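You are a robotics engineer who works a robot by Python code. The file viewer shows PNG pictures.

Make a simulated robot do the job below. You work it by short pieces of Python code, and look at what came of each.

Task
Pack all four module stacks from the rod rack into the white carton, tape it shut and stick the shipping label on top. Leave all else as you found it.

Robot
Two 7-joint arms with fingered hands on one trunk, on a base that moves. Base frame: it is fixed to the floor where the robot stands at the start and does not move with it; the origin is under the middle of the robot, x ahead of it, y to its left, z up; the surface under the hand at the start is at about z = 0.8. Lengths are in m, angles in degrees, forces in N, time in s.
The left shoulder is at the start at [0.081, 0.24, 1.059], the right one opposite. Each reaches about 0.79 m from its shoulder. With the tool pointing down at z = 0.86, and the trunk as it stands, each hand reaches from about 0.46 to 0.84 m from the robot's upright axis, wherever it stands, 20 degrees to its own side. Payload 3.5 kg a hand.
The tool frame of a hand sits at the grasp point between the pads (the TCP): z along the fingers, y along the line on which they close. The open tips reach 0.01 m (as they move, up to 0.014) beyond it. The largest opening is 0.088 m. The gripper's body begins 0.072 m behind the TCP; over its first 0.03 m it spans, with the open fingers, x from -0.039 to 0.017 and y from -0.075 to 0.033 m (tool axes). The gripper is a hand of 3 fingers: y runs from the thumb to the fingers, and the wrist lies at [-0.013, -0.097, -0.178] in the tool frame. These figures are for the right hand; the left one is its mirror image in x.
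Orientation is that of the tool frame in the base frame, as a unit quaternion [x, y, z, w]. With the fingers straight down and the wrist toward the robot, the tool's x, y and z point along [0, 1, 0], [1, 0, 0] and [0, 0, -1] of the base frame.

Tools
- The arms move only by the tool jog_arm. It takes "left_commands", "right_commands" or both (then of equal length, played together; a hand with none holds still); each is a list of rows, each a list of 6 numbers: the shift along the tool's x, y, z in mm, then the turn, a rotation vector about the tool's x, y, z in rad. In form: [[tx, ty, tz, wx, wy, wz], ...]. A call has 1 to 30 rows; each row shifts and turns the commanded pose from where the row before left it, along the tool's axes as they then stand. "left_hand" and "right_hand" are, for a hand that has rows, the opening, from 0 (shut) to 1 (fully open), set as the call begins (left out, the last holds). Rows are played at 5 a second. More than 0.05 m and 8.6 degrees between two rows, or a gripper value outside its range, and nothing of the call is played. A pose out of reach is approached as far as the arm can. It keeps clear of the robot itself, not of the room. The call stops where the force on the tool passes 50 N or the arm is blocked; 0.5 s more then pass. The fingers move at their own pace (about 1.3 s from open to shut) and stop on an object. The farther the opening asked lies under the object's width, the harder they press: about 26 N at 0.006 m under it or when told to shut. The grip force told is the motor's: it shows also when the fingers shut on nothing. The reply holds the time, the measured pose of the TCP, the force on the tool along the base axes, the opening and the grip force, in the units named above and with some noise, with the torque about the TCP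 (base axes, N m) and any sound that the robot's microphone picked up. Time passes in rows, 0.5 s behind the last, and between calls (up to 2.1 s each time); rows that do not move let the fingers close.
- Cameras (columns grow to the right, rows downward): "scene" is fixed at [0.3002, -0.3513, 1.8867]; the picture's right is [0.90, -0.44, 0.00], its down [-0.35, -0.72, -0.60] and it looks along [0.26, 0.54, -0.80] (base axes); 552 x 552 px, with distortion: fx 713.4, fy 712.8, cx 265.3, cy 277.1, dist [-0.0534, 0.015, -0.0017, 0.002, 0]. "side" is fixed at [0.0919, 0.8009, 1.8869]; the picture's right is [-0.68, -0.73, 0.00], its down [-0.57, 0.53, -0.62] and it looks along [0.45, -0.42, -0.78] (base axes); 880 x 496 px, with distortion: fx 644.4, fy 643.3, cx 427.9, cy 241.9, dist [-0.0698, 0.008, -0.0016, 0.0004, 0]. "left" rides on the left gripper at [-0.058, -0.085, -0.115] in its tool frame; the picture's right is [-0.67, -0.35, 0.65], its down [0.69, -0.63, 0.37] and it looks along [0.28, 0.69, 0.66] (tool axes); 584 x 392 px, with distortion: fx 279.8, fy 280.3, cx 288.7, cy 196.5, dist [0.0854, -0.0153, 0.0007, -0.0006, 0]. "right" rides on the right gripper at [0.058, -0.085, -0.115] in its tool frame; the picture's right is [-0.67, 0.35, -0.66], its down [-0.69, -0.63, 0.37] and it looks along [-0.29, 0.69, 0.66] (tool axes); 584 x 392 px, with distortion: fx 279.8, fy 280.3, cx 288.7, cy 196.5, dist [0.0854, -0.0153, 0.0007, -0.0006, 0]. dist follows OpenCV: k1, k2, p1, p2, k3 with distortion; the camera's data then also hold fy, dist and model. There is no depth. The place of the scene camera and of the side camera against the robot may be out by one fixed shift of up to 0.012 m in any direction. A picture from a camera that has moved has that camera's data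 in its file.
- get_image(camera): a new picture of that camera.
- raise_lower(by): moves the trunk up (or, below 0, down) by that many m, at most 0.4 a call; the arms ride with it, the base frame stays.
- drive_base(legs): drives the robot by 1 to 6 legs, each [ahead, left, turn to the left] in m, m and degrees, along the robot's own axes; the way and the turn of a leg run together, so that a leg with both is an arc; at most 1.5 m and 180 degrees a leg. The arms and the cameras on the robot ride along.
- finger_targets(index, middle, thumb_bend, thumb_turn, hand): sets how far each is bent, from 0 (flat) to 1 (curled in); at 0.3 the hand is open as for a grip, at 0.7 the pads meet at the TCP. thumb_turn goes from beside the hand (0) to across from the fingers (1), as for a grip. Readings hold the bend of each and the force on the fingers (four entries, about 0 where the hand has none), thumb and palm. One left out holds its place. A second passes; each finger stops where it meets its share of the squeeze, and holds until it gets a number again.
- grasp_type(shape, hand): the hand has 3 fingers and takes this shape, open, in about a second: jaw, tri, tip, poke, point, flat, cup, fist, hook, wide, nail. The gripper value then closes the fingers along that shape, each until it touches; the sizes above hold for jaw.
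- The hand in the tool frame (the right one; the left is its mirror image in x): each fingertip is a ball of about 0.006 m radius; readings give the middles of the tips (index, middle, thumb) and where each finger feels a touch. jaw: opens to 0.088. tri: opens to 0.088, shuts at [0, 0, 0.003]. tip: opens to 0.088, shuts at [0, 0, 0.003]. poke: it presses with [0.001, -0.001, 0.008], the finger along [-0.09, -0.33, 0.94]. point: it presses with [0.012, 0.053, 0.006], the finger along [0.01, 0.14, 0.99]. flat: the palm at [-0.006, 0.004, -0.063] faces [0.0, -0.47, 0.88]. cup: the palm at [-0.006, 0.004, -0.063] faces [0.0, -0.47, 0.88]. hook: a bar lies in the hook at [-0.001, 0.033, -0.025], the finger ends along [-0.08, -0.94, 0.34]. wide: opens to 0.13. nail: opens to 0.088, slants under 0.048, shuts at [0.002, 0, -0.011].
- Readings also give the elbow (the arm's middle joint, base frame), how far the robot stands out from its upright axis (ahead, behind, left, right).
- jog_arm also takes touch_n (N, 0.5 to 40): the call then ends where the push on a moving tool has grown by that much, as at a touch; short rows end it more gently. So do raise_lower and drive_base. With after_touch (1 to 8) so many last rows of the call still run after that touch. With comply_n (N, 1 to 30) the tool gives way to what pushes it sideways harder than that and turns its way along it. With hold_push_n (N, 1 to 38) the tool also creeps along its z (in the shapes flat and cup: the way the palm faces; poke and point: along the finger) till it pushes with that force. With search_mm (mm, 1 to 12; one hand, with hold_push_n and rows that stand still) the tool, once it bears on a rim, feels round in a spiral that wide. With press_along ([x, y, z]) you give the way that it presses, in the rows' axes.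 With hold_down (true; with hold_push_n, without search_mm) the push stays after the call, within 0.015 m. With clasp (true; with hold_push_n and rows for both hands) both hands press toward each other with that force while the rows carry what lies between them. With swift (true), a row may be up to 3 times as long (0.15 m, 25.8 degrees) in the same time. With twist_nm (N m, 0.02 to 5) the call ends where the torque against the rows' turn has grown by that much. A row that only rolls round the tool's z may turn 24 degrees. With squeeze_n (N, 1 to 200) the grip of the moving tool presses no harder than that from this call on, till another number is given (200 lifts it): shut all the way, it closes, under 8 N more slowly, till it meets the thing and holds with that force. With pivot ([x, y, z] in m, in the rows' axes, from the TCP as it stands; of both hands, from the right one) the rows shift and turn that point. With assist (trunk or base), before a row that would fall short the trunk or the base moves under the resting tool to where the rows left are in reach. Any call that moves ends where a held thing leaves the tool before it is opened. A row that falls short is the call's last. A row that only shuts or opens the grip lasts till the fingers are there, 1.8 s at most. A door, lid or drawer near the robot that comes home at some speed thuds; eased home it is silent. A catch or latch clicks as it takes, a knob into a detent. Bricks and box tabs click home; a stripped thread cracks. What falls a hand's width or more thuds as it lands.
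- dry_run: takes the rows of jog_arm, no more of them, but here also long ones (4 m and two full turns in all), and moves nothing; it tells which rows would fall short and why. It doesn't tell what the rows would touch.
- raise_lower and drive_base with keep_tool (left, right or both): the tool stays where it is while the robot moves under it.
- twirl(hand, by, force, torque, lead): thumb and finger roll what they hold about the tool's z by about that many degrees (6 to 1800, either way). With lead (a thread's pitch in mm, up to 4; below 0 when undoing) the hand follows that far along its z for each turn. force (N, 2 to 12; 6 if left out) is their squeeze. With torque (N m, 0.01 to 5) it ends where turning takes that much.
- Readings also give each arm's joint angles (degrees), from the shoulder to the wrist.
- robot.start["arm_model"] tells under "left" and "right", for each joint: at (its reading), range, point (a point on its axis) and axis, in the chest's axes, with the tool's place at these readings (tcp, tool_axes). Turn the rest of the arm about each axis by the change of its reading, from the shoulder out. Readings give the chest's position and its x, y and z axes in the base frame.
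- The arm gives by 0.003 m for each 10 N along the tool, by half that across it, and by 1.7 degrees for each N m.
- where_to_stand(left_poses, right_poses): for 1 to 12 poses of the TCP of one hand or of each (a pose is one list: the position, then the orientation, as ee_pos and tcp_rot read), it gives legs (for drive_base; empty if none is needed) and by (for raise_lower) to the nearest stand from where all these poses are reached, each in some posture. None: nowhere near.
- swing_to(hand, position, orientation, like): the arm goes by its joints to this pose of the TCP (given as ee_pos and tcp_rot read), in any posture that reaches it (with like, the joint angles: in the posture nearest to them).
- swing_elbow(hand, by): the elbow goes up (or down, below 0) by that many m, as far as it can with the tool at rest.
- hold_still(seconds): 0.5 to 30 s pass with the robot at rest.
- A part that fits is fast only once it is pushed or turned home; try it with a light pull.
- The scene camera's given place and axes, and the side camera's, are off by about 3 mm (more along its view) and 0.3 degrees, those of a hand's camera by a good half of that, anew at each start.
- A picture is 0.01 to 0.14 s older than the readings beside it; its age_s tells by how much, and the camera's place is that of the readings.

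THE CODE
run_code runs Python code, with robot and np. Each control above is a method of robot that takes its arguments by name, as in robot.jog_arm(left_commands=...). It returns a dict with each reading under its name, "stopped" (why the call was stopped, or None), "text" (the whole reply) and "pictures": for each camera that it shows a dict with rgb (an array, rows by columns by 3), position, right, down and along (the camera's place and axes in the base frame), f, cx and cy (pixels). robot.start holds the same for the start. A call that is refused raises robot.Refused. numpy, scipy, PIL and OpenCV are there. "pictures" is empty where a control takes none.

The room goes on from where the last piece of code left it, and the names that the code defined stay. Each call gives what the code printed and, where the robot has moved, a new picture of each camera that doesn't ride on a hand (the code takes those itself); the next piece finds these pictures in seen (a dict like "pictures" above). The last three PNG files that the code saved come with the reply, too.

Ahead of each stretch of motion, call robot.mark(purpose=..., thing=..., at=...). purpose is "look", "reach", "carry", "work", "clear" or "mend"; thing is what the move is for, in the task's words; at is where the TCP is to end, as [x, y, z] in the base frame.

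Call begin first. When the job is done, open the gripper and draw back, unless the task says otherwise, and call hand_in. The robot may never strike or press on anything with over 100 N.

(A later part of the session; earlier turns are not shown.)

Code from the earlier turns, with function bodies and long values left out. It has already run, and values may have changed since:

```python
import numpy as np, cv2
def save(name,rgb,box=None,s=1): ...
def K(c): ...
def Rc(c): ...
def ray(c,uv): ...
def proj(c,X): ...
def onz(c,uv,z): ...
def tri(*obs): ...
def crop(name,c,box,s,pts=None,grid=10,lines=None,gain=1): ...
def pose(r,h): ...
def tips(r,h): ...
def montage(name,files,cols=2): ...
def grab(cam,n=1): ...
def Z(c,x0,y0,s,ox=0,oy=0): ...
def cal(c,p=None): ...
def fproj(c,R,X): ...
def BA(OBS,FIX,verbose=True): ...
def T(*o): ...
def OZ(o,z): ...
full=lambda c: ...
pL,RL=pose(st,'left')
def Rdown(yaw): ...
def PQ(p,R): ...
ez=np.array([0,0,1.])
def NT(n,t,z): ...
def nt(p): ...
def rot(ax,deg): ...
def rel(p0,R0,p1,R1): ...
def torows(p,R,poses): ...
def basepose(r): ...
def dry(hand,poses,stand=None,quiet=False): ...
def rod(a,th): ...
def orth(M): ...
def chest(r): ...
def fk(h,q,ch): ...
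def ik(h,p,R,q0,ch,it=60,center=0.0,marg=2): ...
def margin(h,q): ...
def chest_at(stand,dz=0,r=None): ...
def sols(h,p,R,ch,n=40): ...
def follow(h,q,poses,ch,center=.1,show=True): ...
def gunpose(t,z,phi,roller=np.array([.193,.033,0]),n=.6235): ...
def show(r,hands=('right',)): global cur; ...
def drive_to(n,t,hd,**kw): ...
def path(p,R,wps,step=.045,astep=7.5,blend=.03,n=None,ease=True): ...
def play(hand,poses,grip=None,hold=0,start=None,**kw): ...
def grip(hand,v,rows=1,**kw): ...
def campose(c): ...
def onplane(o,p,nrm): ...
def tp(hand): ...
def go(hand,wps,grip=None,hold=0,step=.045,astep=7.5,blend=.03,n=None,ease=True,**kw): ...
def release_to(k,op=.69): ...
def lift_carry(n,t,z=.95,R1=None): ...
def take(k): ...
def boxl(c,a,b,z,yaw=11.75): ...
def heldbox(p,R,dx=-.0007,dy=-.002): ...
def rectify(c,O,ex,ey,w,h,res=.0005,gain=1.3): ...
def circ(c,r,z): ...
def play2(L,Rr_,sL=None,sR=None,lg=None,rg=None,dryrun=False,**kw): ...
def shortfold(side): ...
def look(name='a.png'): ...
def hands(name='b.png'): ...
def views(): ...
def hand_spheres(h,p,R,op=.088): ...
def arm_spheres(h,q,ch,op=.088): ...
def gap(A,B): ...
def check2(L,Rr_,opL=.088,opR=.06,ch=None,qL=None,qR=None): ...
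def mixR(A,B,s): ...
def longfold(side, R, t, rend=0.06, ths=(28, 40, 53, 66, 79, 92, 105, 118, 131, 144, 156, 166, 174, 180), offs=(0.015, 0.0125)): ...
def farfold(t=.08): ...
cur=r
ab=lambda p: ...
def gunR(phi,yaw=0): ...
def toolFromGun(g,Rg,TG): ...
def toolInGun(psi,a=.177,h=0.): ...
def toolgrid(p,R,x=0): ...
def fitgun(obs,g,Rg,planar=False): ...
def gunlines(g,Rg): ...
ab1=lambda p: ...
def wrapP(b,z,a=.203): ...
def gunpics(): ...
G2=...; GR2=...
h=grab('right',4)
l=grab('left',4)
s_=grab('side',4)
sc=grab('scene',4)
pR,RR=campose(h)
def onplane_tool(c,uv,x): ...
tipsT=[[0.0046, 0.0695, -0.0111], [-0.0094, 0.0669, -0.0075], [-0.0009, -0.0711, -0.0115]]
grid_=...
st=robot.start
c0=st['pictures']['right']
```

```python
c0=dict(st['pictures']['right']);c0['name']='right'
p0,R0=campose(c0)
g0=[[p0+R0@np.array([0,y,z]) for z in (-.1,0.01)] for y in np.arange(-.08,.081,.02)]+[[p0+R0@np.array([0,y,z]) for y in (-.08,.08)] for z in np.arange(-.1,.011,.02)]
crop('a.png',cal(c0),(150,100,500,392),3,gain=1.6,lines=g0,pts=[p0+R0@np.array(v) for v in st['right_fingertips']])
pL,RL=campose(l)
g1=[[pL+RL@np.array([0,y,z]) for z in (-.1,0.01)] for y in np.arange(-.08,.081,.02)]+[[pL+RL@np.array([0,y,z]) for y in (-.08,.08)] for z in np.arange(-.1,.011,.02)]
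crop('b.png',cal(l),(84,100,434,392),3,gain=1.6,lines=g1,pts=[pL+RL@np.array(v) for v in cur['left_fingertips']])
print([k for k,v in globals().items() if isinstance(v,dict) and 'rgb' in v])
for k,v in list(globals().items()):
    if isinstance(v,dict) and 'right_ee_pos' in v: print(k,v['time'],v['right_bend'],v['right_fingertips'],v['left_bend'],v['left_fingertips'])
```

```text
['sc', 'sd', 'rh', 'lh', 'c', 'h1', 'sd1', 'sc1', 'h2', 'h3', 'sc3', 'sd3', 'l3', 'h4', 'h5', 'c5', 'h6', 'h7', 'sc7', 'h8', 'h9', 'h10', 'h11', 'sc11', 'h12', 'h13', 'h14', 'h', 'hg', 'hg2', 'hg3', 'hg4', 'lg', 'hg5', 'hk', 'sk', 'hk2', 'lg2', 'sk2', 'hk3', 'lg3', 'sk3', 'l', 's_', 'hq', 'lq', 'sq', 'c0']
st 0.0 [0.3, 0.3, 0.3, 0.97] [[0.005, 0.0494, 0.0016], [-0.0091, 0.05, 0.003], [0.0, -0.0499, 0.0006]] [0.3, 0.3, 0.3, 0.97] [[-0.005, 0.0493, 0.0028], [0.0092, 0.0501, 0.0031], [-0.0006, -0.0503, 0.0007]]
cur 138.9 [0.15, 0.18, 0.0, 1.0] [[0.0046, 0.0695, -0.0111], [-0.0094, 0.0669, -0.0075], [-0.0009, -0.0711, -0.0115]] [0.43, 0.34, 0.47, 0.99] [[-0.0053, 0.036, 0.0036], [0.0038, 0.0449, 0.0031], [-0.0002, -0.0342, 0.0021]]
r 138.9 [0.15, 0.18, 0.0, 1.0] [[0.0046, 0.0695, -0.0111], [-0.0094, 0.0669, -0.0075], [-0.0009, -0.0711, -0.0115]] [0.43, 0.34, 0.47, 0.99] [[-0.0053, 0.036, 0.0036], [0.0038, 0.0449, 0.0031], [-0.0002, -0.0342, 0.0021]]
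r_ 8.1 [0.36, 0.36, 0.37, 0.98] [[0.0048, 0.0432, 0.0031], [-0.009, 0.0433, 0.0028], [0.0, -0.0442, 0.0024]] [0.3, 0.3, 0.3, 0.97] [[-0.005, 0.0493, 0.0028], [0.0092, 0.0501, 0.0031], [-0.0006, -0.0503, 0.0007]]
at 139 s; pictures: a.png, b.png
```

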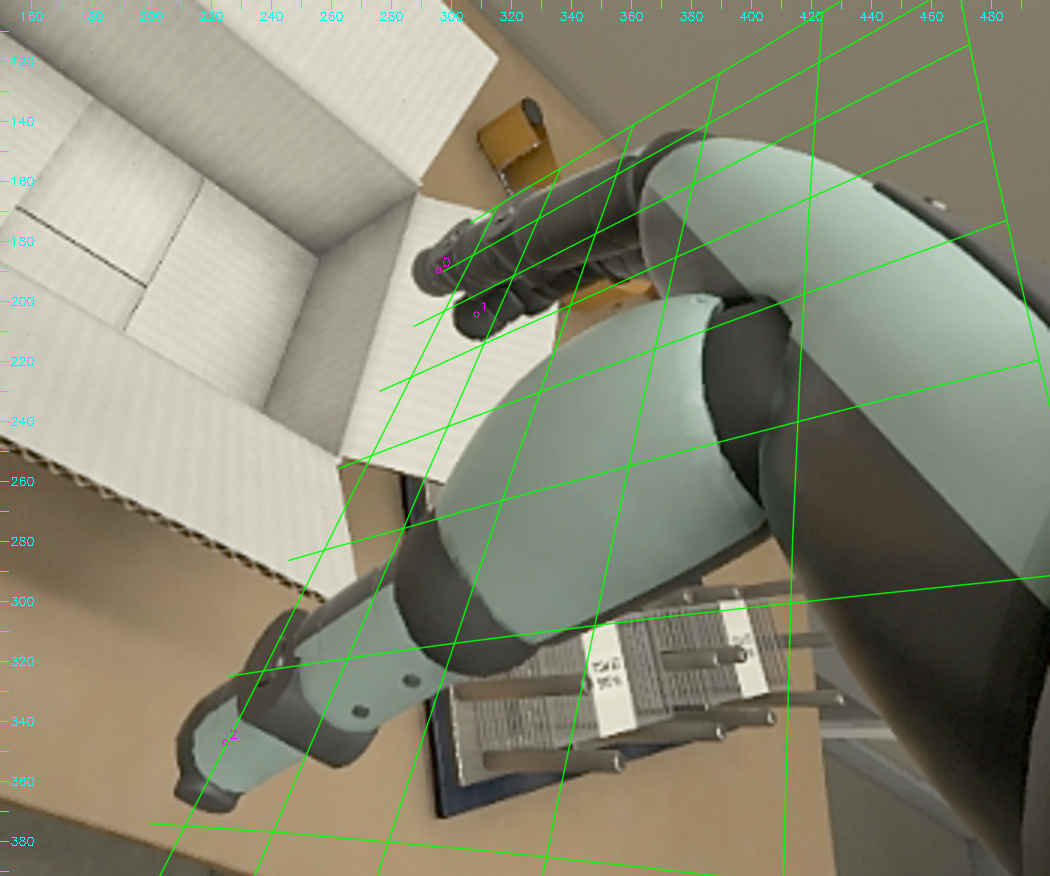

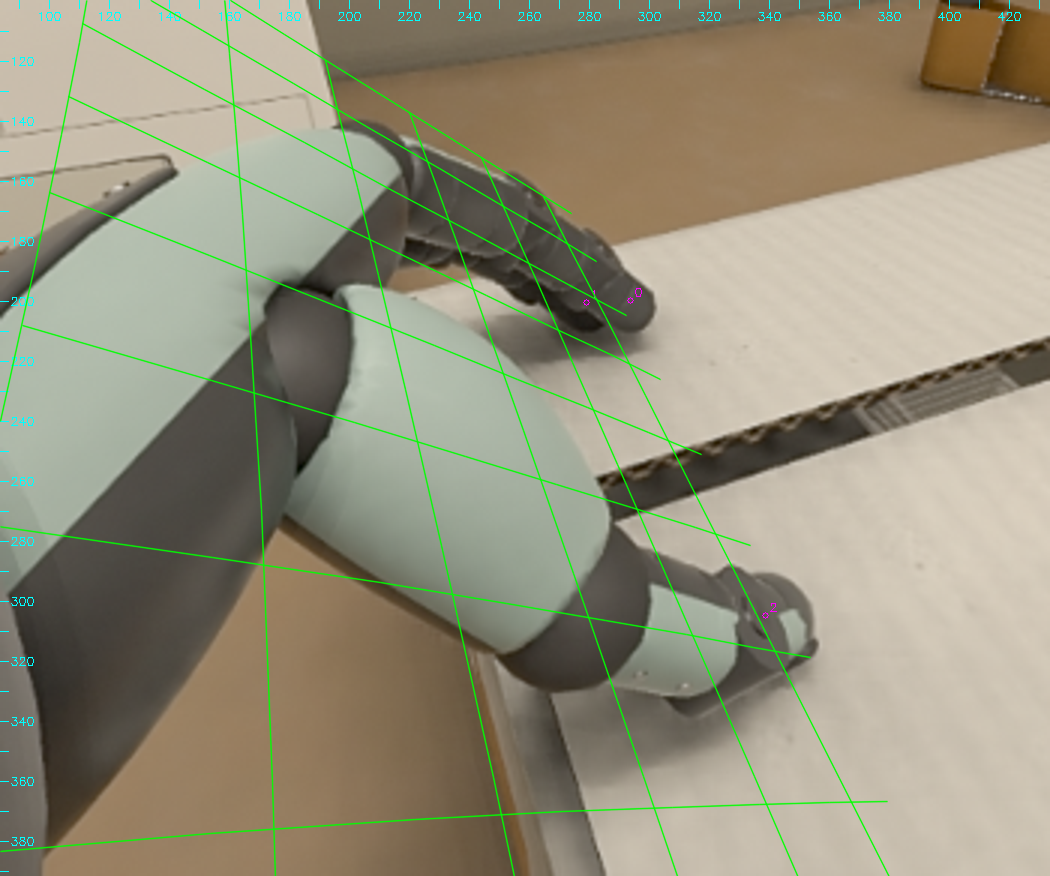

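```python
def rollGrip(beta,tilt=5,off=.006,depth=.009):
    b=np.radians(beta);yg=-np.array([np.cos(b),np.sin(b),0]);zg=np.array([0,0,1.]);a=np.radians(tilt)
    y=np.cos(a)*yg+np.sin(a)*zg;z=-np.sin(a)*yg+np.cos(a)*zg;Rt=np.column_stack([np.cross(y,z),y,z])
    return np.array([.1057,.0588,-.023+depth])-Rt@[-.001,off,-.004],Rt
seam=lambda t:.6205-.033*(t+.0095)
def gp(t,z,phi,dn=0): return NT(seam(t)+dn,t,z),gunR(phi,1.7)
tape=[(-.146,.86,5),(-.146,.918,5),(-.05,.918,10),(.045,.918,10),(.11,.918,45),(.122,.86,57),(.14,.86,25)]
qR=np.array(cur['right_joint angles'])
for beta in (40,55,70,90):
    TG=rollGrip(beta);pg=toolFromGun(G2,GR2,TG)
    w,m,lg_=follow('right',qR,[(pg[0]+ez*.02,pg[1]),pg,(pg[0]+ez*.13,pg[1])],chest(cur),show=False)
    print('beta',beta,'grasp',nt(pg[0]),'err %.3f margin %.0f'%(w,m),np.round(lg_[1]),np.round(lg_[2]))
    for stand in [(.16,-.146,11.8),(.08,-.05,11.7),(.04,0,11.7),(.0,.05,11.7),(.04,.08,11.7)]:
        ch=chest_at(stand);P=[toolFromGun(*gp(*x),TG) for x in tape]
        mid=(NT(.66,-.26,1.08),mixR(pg[1],P[0][1],.6))
        w,m,lg2_=follow('right',lg_[2],[mid]+P,ch,show=False) if stand[0]>.15 else (None,None,None)
        if w is None:
            q1=follow('right',lg_[2],[mid],chest(cur),show=False)[2][-1]
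            q1=ik('right',*mid,q1,ch,center=.1)[0]
            w,m,lg2_=follow('right',q1,[mid]+P,ch,show=False)
        print('   ',stand,'err %.3f margin %.0f'%(w,m),[np.round(lg2_[i]).astype(int).tolist() for i in (1,4,6,7)])
print([ (j['range']) for j in st['arm_model']['right']['joints']] if 'joints' in st['arm_model']['right'] else st['arm_model']['right'])
```

```text
beta 40 grasp [ 0.8662 -0.3513  0.8415] err 0.000 margin 46 [ 83.  43. -50.  50. 109. -78.  -8.] [ 94.  45. -44.  48. 114. -95.   2.]
    (0.16, -0.146, 11.8) err 0.109 margin 2 [[19, -21, -25, 142, 5, -109, -127], [69, -18, -43, 110, 36, -143, -51], [144, -21, -98, 45, 109, -104, -49], [134, -13, -88, 70, 87, -100, -23]]
    (0.08, -0.05, 11.7) err 0.000 margin 3 [[67, 71, -50, 141, 48, -80, -45], [101, 32, -66, 120, 69, -113, -24], [124, -13, -88, 58, 88, -113, -55], [120, 8, -86, 89, 75, -103, -26]]
    (0.04, 0, 11.7) err 0.000 margin 11 [[59, 77, -42, 133, 49, -63, -60], [92, 40, -58, 120, 64, -105, -38], [118, -2, -87, 69, 82, -114, -55], [113, 17, -83, 95, 69, -101, -32]]
    (0.0, 0.05, 11.7) err 0.000 margin 20 [[54, 79, -36, 122, 54, -50, -76], [86, 47, -52, 118, 61, -94, -52], [111, 8, -83, 76, 75, -114, -60], [105, 26, -78, 98, 63, -98, -42]]
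    (0.04, 0.08, 11.7) err 0.000 margin 11 [[43, 91, -30, 129, 51, -42, -72], [82, 53, -49, 129, 65, -100, -47], [116, 14, -89, 92, 85, -120, -46], [110, 32, -84, 111, 68, -102, -31]]
beta 55 grasp [ 0.8654 -0.3499  0.8415] err 0.000 margin 48 [ 84.  48. -58.  59. 101. -70.  14.] [ 95.  50. -54.  57. 110. -87.  20.]
    (0.16, -0.146, 11.8) err 0.096 margin 2 [[23, -21, -24, 142, 19, -105, -104], [69, -13, -45, 114, 33, -131, -42], [128, -21, -76, 51, 80, -111, -40], [132, -9, -88, 78, 77, -96, -8]]
    (0.08, -0.05, 11.7) err 0.000 margin 2 [[66, 76, -54, 141, 35, -64, -32], [96, 34, -63, 123, 58, -105, -18], [120, -8, -84, 67, 80, -109, -44], [115, 11, -83, 95, 64, -100, -17]]
    (0.04, 0, 11.7) err 0.000 margin 11 [[61, 82, -49, 132, 36, -46, -44], [90, 44, -59, 123, 54, -93, -30], [115, 3, -83, 76, 75, -109, -46], [107, 20, -79, 100, 58, -96, -25]]
    (0.0, 0.05, 11.7) err 0.000 margin 20 [[57, 85, -45, 121, 42, -32, -59], [86, 52, -55, 120, 53, -79, -42], [109, 12, -80, 82, 69, -106, -52], [100, 29, -74, 102, 54, -91, -35]]
    (0.04, 0.08, 11.7) err 0.000 margin 11 [[48, 97, -41, 128, 32, -24, -49], [82, 59, -52, 131, 55, -83, -38], [111, 18, -83, 97, 76, -114, -40], [102, 35, -78, 115, 57, -97, -25]]
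beta 70 grasp [ 0.8649 -0.3483  0.8415] err 0.000 margin 53 [ 86.  50. -66.  65.  93. -67.  38.] [ 98.  52. -61.  63. 104. -84.  40.]
    (0.16, -0.146, 11.8) err 0.043 margin 2 [[18, -21, -21, 142, 23, -89, -104], [65, -10, -47, 118, 24, -117, -38], [146, -21, -102, 53, 100, -84, -31], [130, -6, -90, 84, 67, -93, 8]]
    (0.08, -0.05, 11.7) err 0.000 margin 2 [[68, 80, -61, 141, 17, -53, -11], [94, 37, -65, 126, 46, -95, -7], [117, -3, -82, 75, 71, -103, -33], [109, 14, -80, 99, 52, -96, -7]]
    (0.04, 0, 11.7) err 0.000 margin 10 [[62, 86, -56, 131, 13, -35, -17], [91, 49, -64, 125, 42, -80, -16], [113, 7, -82, 82, 68, -101, -37], [103, 23, -77, 103, 47, -90, -15]]
    (0.0, 0.05, 11.7) err 0.000 margin 19 [[57, 87, -50, 120, 17, -19, -29], [88, 58, -63, 121, 41, -65, -24], [110, 17, -83, 87, 64, -95, -42], [98, 32, -75, 105, 44, -81, -24]]
    (0.04, 0.08, 11.7) err 0.000 margin 10 [[45, 97, -42, 126, -5, -15, -7], [86, 66, -62, 132, 41, -68, -20], [110, 22, -84, 102, 68, -104, -32], [98, 38, -77, 118, 46, -89, -16]]
beta 90 grasp [ 0.865  -0.3461  0.8415] err 0.000 margin 54 [ 90.  49. -72.  68.  86. -73.  68.] [101.  52. -68.  67.  99. -88.  67.]
    (0.16, -0.146, 11.8) err 0.043 margin 2 [[9, -21, -18, 142, 33, -70, -105], [56, -9, -48, 121, 7, -97, -35], [117, -20, -75, 61, 59, -99, -19], [113, -4, -82, 90, 45, -100, 19]]
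    (0.08, -0.05, 11.7) err 0.000 margin 2 [[71, 82, -72, 139, -12, -50, 26], [94, 41, -72, 128, 28, -87, 14], [115, 2, -83, 83, 60, -94, -17], [103, 16, -80, 103, 35, -91, 9]]
    (0.04, 0, 11.7) err 0.000 margin 10 [[64, 87, -64, 130, -24, -33, 31], [93, 53, -73, 127, 23, -71, 11], [114, 13, -86, 90, 57, -89, -19], [100, 26, -79, 107, 31, -83, 3]]
    (0.0, 0.05, 11.7) err 0.000 margin 19 [[49, 85, -45, 118, -34, -16, 32], [94, 62, -76, 123, 17, -55, 11], [114, 22, -90, 93, 54, -79, -22], [98, 36, -80, 108, 28, -72, -1]]
    (0.04, 0.08, 11.7) err 0.000 margin 10 [[48, 97, -51, 124, -60, -23, 66], [89, 69, -72, 133, 18, -58, 10], [111, 27, -87, 107, 56, -90, -16], [95, 41, -79, 120, 29, -80, 2]]
{'at': [142.74, 39.92, -86.38, 106.68, -118.07, 99.59, -113.09], 'range': [[-66.0, 170.0], [-23.0, 147.0], [-147.0, 147.0], [2.0, 144.0], [-164.0, 164.0], [-164.0, 164.0], [-172.0, 172.0]], 'point': [[0.0365, -0.1748, 0.0003], [0.0485, -0.2317, 0.0344], [0.0987, -0.2455, 0.1082], [0.2212, -0.2495, 0.2822], [0.2395, -0.1556, 0.2891], [0.2425, 0.0357, 0.2546], [0.2854, 0.0359, 0.2202]], 'axis': [[-0.0005, -0.9558, 0.294], [0.7978, -0.1776, -0.5762], [0.5559, -0.1534, 0.817], [-0.8109, 0.116, 0.5735], [0.0155, 0.9841, -0.1771], [-0.1088, 0.342, -0.9334], [0.7799, 0.0024, -0.6259]], 'slides': [False, False, False, False, False, False, False], 'tcp': [0.3802, 0.0489, 0.1062], 'tool_axes': [[-0.0009, 1.0, 0.0027], [0.9692, 0.0002, 0.2462], [0.2462, 0.0029, -0.9692]]}
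at 139 s; pictures: none, as the robot has not moved
```

```python
TG=rollGrip(55);pg=toolFromGun(G2,GR2,TG)
pre=toolFromGun(G2,GR2,rollGrip(55,off=.002))
s=tp('right')
robot.mark(purpose='reach',thing='tape gun',at=[float(x) for x in pg[0]])
r=go('right',[(s[0]*.7+pre[0]*.3+ez*.024,mixR(s[1],pg[1],.3)),(s[0]*.15+pre[0]*.85+ez*.036,mixR(s[1],pg[1],.9)),(pre[0]+ez*.026,pg[1])],step=.03,blend=.015)
h=grab('right',3);s_=grab('side',3)
print(nt(campose(h)[0]),nt(pre[0]))
crop('a.png',cal(h),(0,0,584,392),2,gain=1.5,lines=gunlines(G2,GR2))
crop('b.png',cal(s_),(425,20,545,135),7,gain=1.5,lines=gunlines(G2,GR2))
```

```text
t 141.1 stopped: None | base [0.1852, -0.1106, 11.8]
right ntz [ 0.868  -0.3501  0.8668] z [-0.08 -0.05 -1.  ] y [ 0.85  0.52 -0.09] F [-0.2  0.8 -0.6] M [-0.03 -0.    0.02] w 0.1301 g 0.0 ff [0.0, 0.0, 0.0, 0.1, 0.0, 0.0] q [ 88  50 -63  60 106 -70  15]
  > left_touch: [-, [0.0063, 0.0473, 0.0099], [0.0028, -0.036, 0.009]]
  > right joints allow a turn about the tool's z of: [100.0, -30.0]
[ 0.8694 -0.349   0.8665] [ 0.8688 -0.3478  0.8412]
at 141 s; pictures: scene, side, a.png, b.png
```

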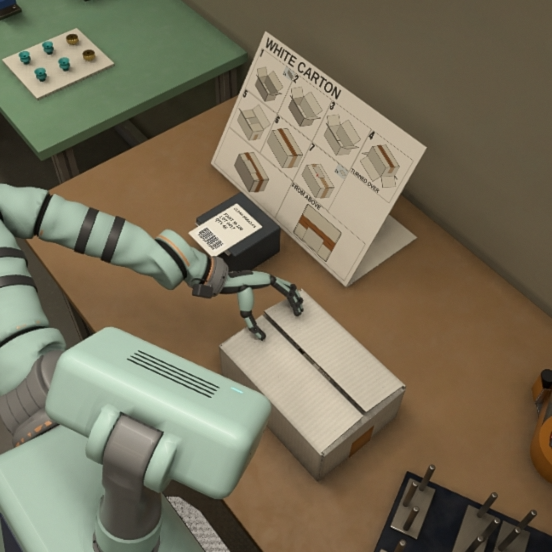

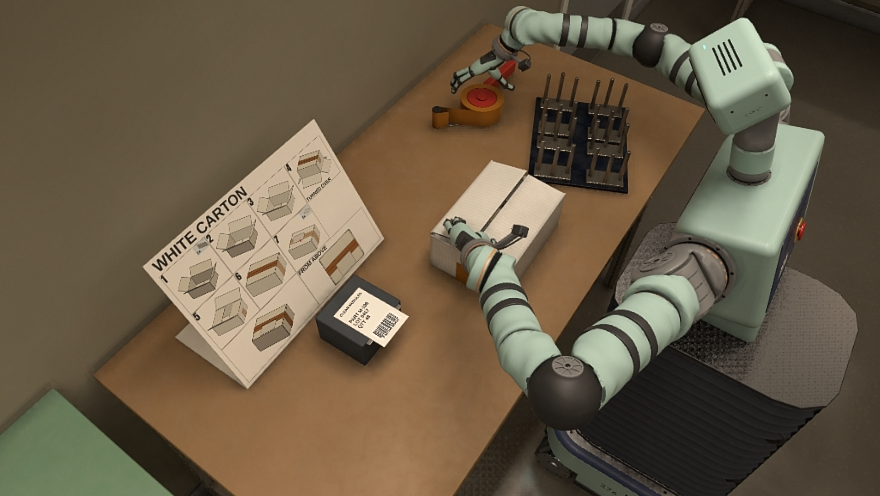

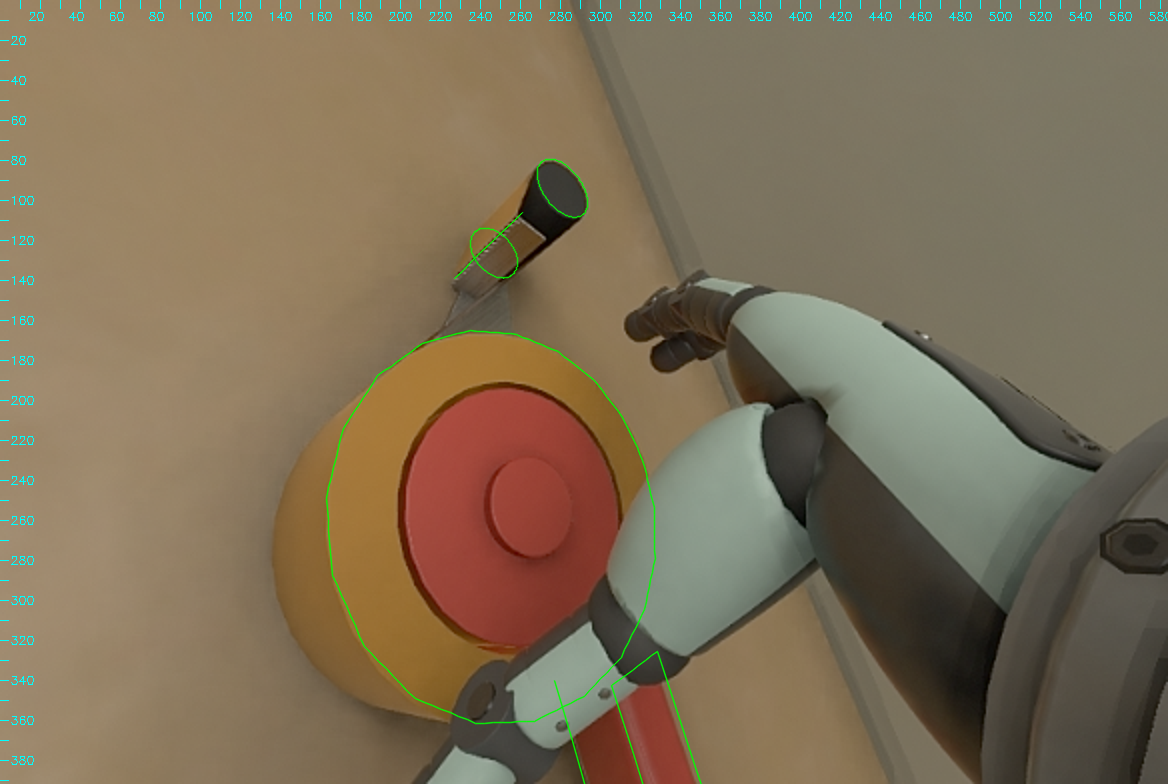

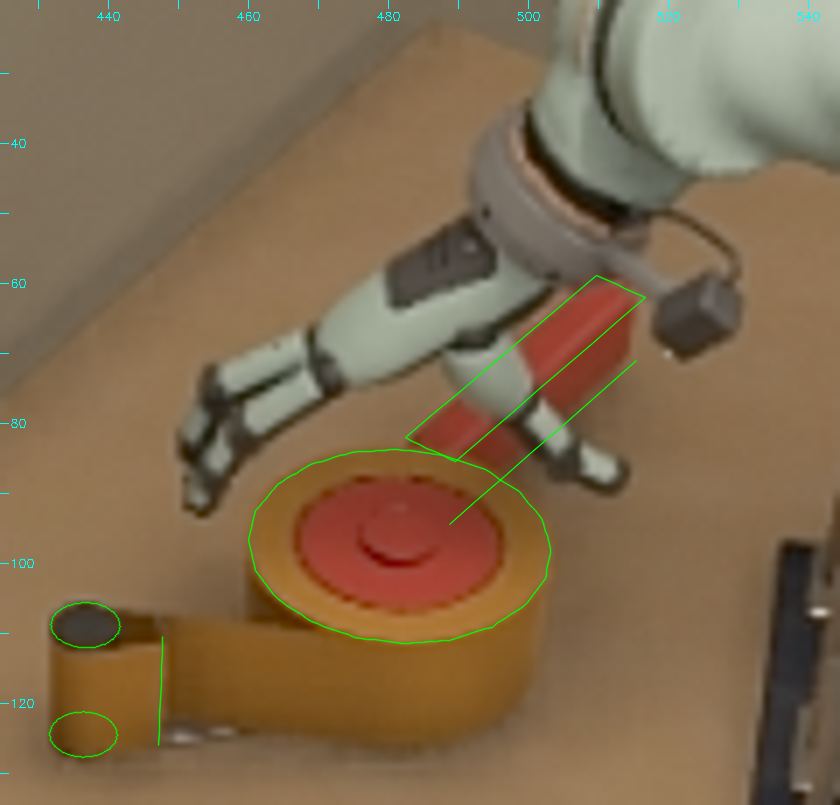

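```python
print(cur['right_fingertips'],cur['right_bend'])
r=go('right',[(pre[0]+ez*.006,pg[1]),pg],step=.01,blend=.003,touch_n=3)
h=grab('right',3);s_=grab('side',3)
p,R=campose(h);print(nt(p),nt(pg[0]));print('tips in gun',[np.round(GR2.T@(p+R@np.array(v)-G2)-[.1057,.0588,-.023],4) for v in cur['right_fingertips']])
crop('a.png',cal(h),(100,50,450,392),3,gain=1.5,lines=gunlines(G2,GR2))
crop('b.png',cal(s_),(425,20,545,135),7,gain=1.5,lines=gunlines(G2,GR2))
```

```text
[[0.0048, 0.0698, -0.0125], [-0.0101, 0.071, -0.0114], [0.0004, -0.0716, -0.0127]] [0.13, 0.15, 0.0, 1.0]
t 142.5 stopped: None | base [0.1852, -0.1106, 11.8]
right ntz [ 0.863  -0.3515  0.8428] z [-0.08 -0.05 -1.  ] y [ 0.84  0.53 -0.09] F [ 0.5 -0.1 -0.8] M [-0.03 -0.04 -0.01] w 0.1301 g 0.1 ff [0.1, 0.0, 0.1, 0.0, 0.1, 0.0] q [ 86  50 -63  61 104 -68  14]
  > left_touch: [-, [0.0072, 0.0468, 0.0097], [0.0044, -0.0365, 0.0095]]
  > right joints allow a turn about the tool's z of: [110.0, -30.0]
[ 0.8638 -0.3495  0.8424] [ 0.8654 -0.3499  0.8415]
tips in gun [array([-0.042 , -0.0477,  0.0054]), array([-0.0305, -0.0571,  0.0067]), array([ 0.0426,  0.065 , -0.0075])]
at 142 s; pictures: scene, side, a.png, b.png
```

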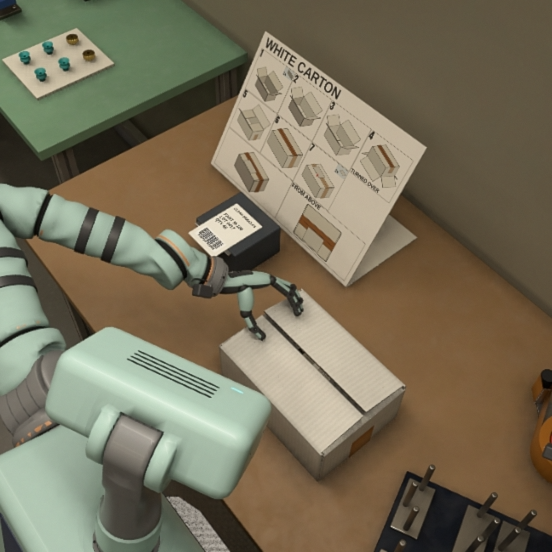

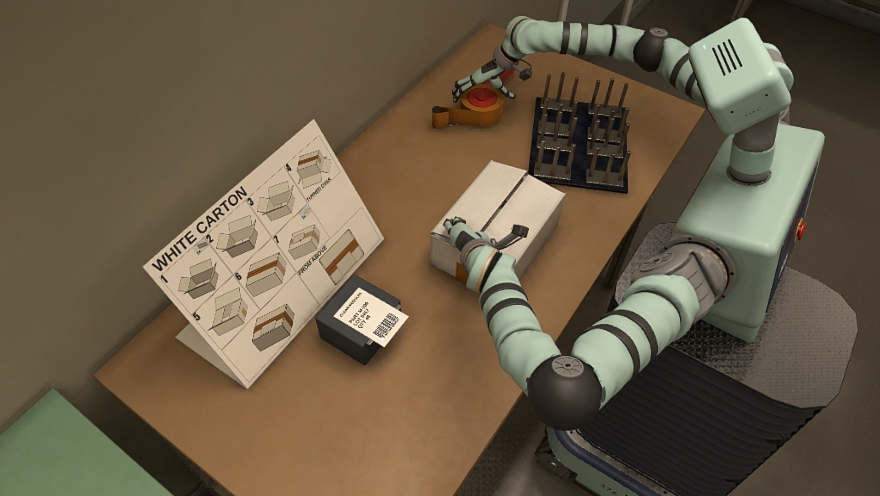

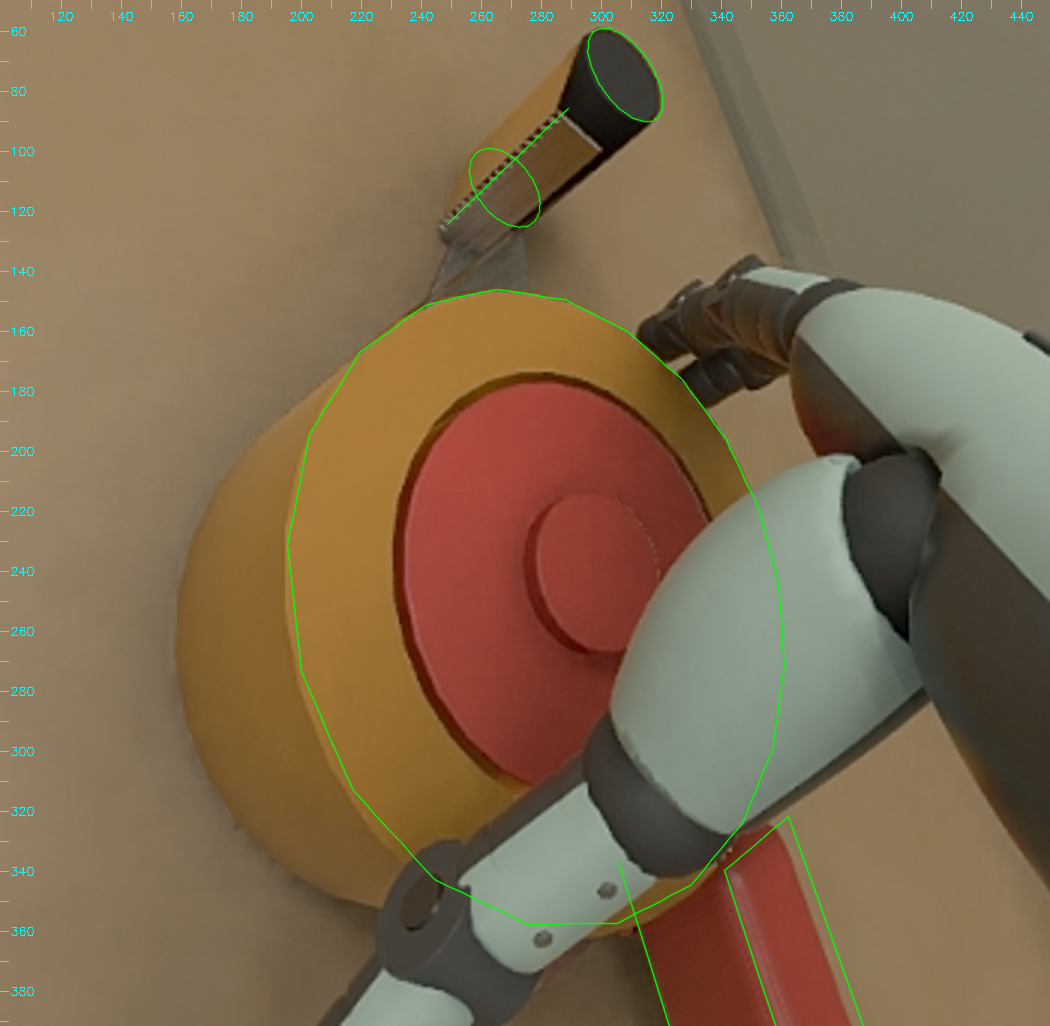

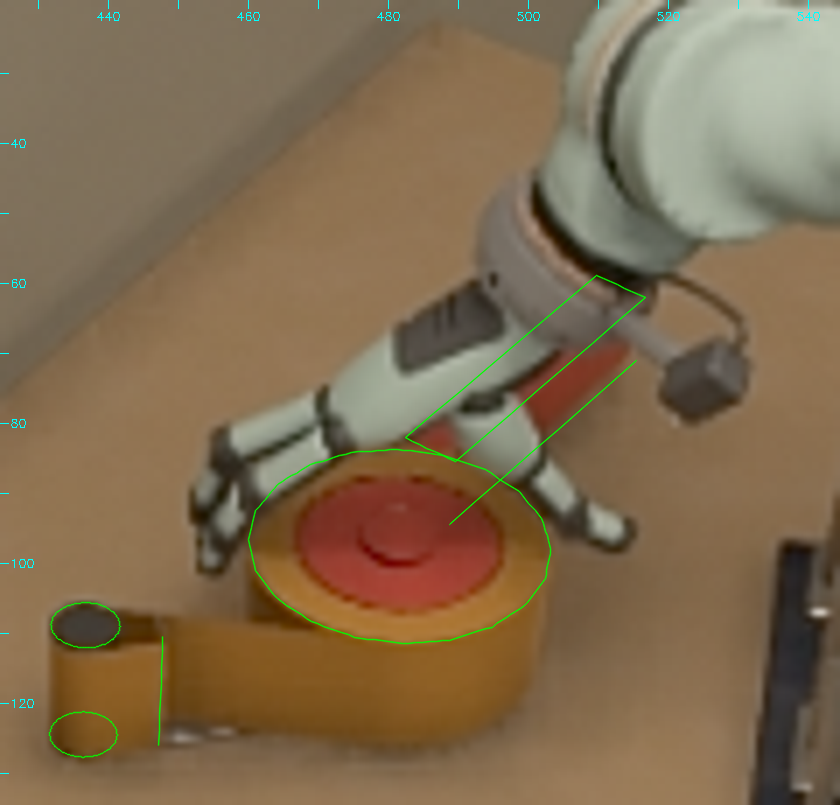

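```python
p,R=tp('right')
tg=p-ez*.003-R[:,1]*.002
r=play('right',[((p+tg)/2,R),(tg,R)],grip=0.,hold=9,start=(p,R))
h=grab('right',3);s_=grab('side',3)
p,R=campose(h);print(nt(p));print('tips in gun',[np.round(GR2.T@(p+R@np.array(v)-G2)-[.1057,.0588,-.023],4) for v in cur['right_fingertips']],cur['right_bend'],cur['right_fingertips'])
crop('a.png',cal(h),(100,50,450,392),3,gain=1.5,lines=gunlines(G2,GR2))
crop('b.png',cal(s_),(425,20,545,135),7,gain=1.5,lines=gunlines(G2,GR2))
print([x for x in cur['text'].split('\n') if 'right_touch' in x])
```

```text
t 145.1 stopped: None | base [0.1852, -0.1106, 11.8]
right ntz [ 0.8605 -0.3531  0.84  ] z [-0.08 -0.05 -1.  ] y [ 0.84  0.53 -0.09] F [-1.2  0.5  1.9] M [ 0.02 -0.07 -0.01] w 0.1146 g 25.6 ff [13.1, 9.6, 0.1, 0.0, 22.6, 0.0] q [ 85  50 -63  62 104 -67  14]
  > left_mean force: [0.34, 0.38, 7.51]
  > left_touch: [-, [0.0073, 0.0463, 0.0102], [0.0033, -0.0357, 0.0092]]
  > right_mean force: [0.3, 0.38, 0.77]
  > right_touch: [[0.0045, 0.0584, -0.0196], [-0.0096, 0.0581, -0.0041], [-0.0011, -0.0478, -0.0095]]
  > right joints allow a turn about the tool's z of: [110.0, -30.0]
[ 0.8619 -0.3505  0.841 ]
tips in gun [array([-0.0362, -0.04  ,  0.0116]), array([-0.0242, -0.0475,  0.0149]), array([0.0321, 0.0522, 0.0066])] [0.21, 0.22, 0.0, 1.0] [[0.0043, 0.0627, -0.0072], [-0.0099, 0.0622, -0.0038], [0.0015, -0.052, -0.0017]]
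['right_touch: [[0.0045, 0.0584, -0.0196], [-0.0096, 0.0581, -0.0041], [-0.0011, -0.0478, -0.0095]]']
at 145 s; pictures: scene, side, a.png, b.png
```

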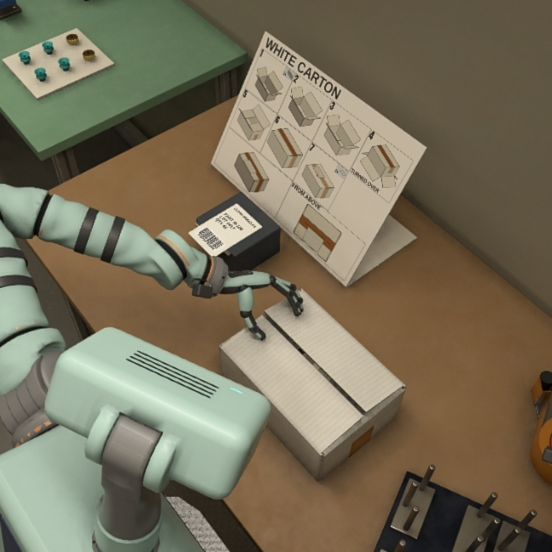

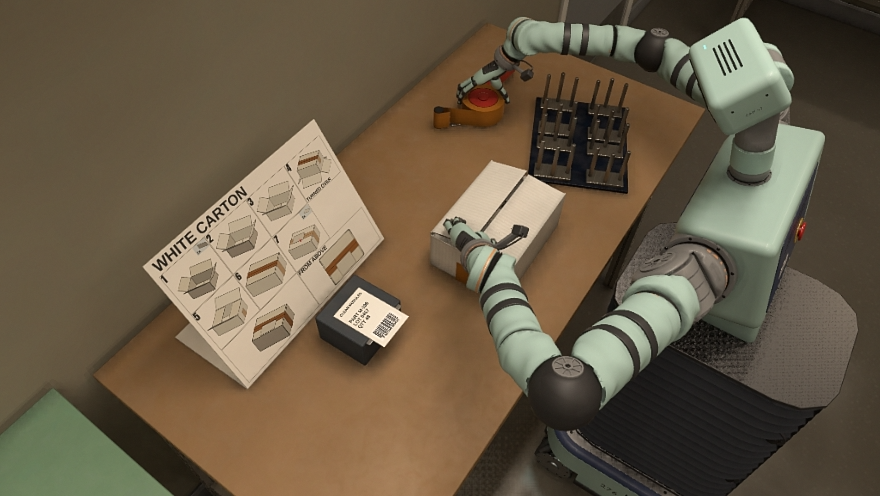

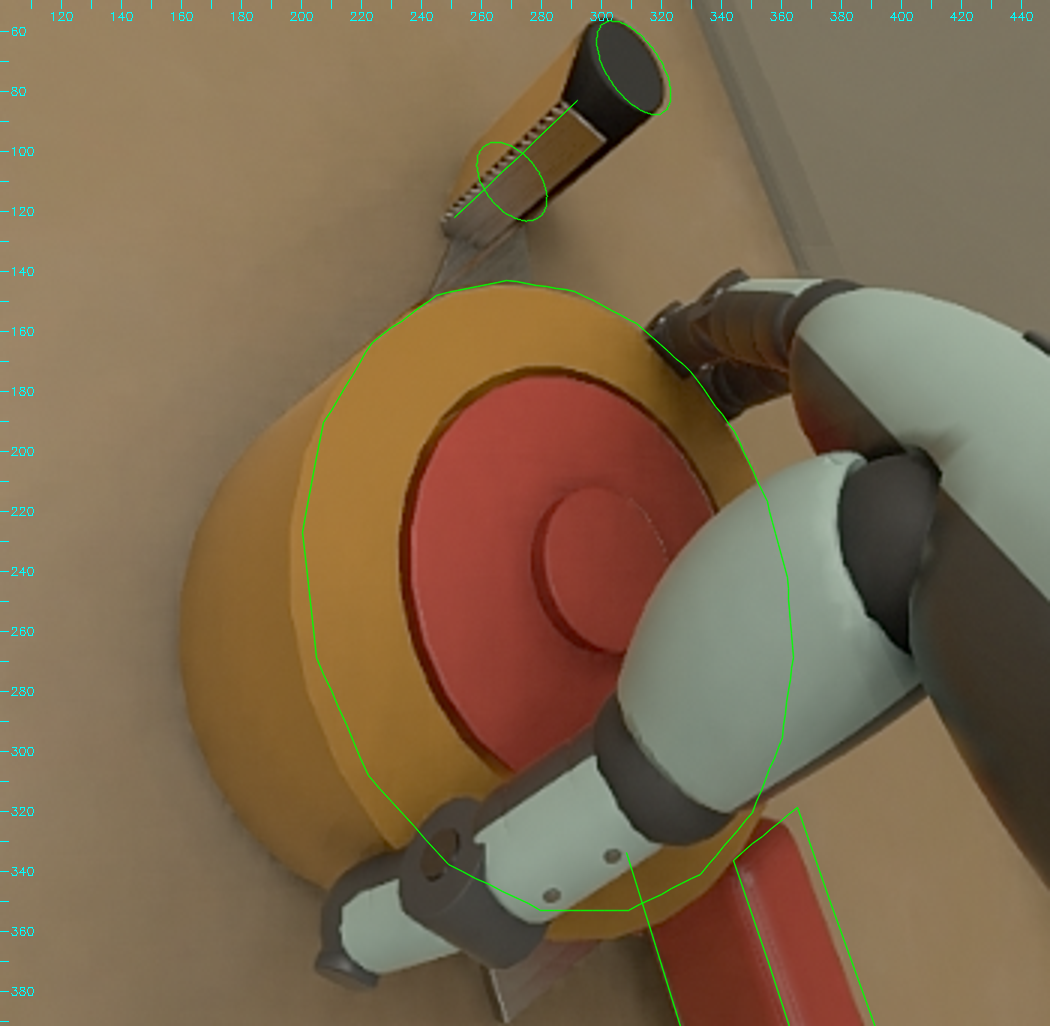

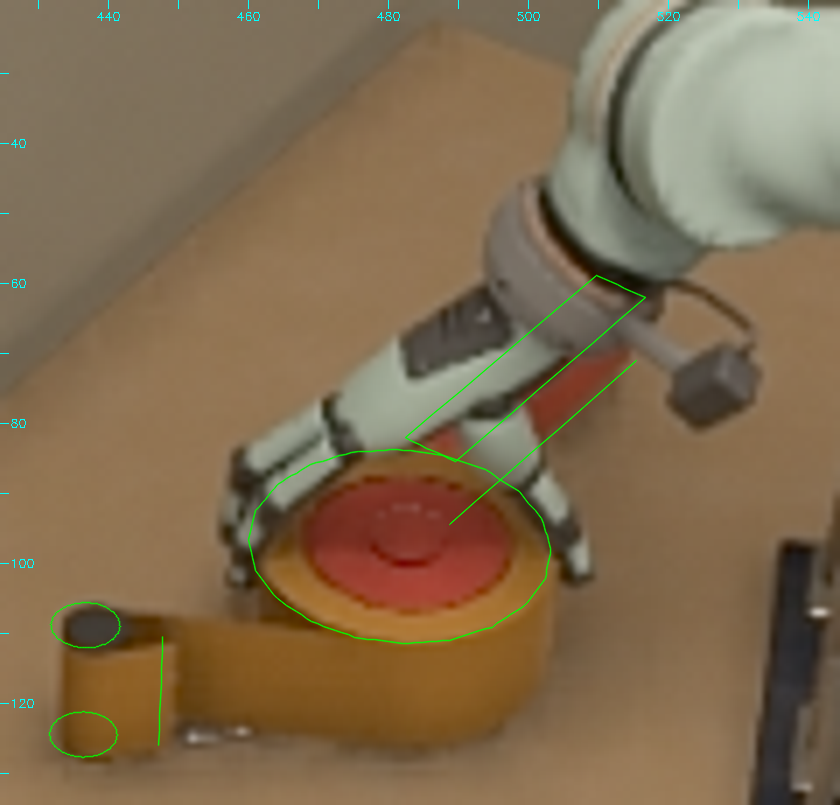

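```python
hA=h;pA,RA=campose(h)
robot.mark(purpose='carry',thing='tape gun',at=[float(x) for x in pA+ez*.035])
r=play('right',[(pA+ez*z,RA) for z in (.003,.008,.016,.026,.035)],hold=2,start=(pA,RA))
h=grab('right',3);s_=grab('side',3);l=grab('left',3)
p,R=campose(h)
Gx=p+R@RA.T@(G2-pA);GRx=R@RA.T@GR2
crop('a.png',cal(h),(100,30,450,392),3,gain=1.5,lines=gunlines(Gx,GRx))
crop('b.png',cal(s_),(425,20,545,135),7,gain=1.5,lines=gunlines(Gx,GRx))
crop('c.png',cal(l),(380,0,584,150),4.5,gain=1.7,lines=gunlines(Gx,GRx))
print(cur['right_fingertips'])
```

```text
t 146.6 stopped: None | base [0.1852, -0.1106, 11.8]
right ntz [ 0.8613 -0.353   0.8755] z [-0.08 -0.05 -1.  ] y [ 0.84  0.53 -0.09] F [ 0.2  0.1 -4.6] M [0.01 0.04 0.01] w 0.1123 g 26.4 ff [12.1, 9.9, 0.0, 0.1, 21.5, 0.0] q [ 88  52 -62  63 106 -72  16]
  > left_mean force: [-0.01, 0.39, 7.04]
  > left_touch: [-, [0.007, 0.0467, 0.0104], [0.0045, -0.0357, 0.0089]]
  > right_mean force: [0.03, 0.19, -4.05]
  > right_touch: [[0.0035, 0.0591, -0.0096], [-0.0082, 0.058, -0.0032], [-0.0013, -0.0491, -0.0087]]
  > right joints allow a turn about the tool's z of: [110.0, -30.0]
[[0.005, 0.0624, -0.0073], [-0.0091, 0.0606, -0.0037], [0.0001, -0.053, -0.0006]]
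at 147 s; pictures: scene, side, a.png, b.png, c.png
```

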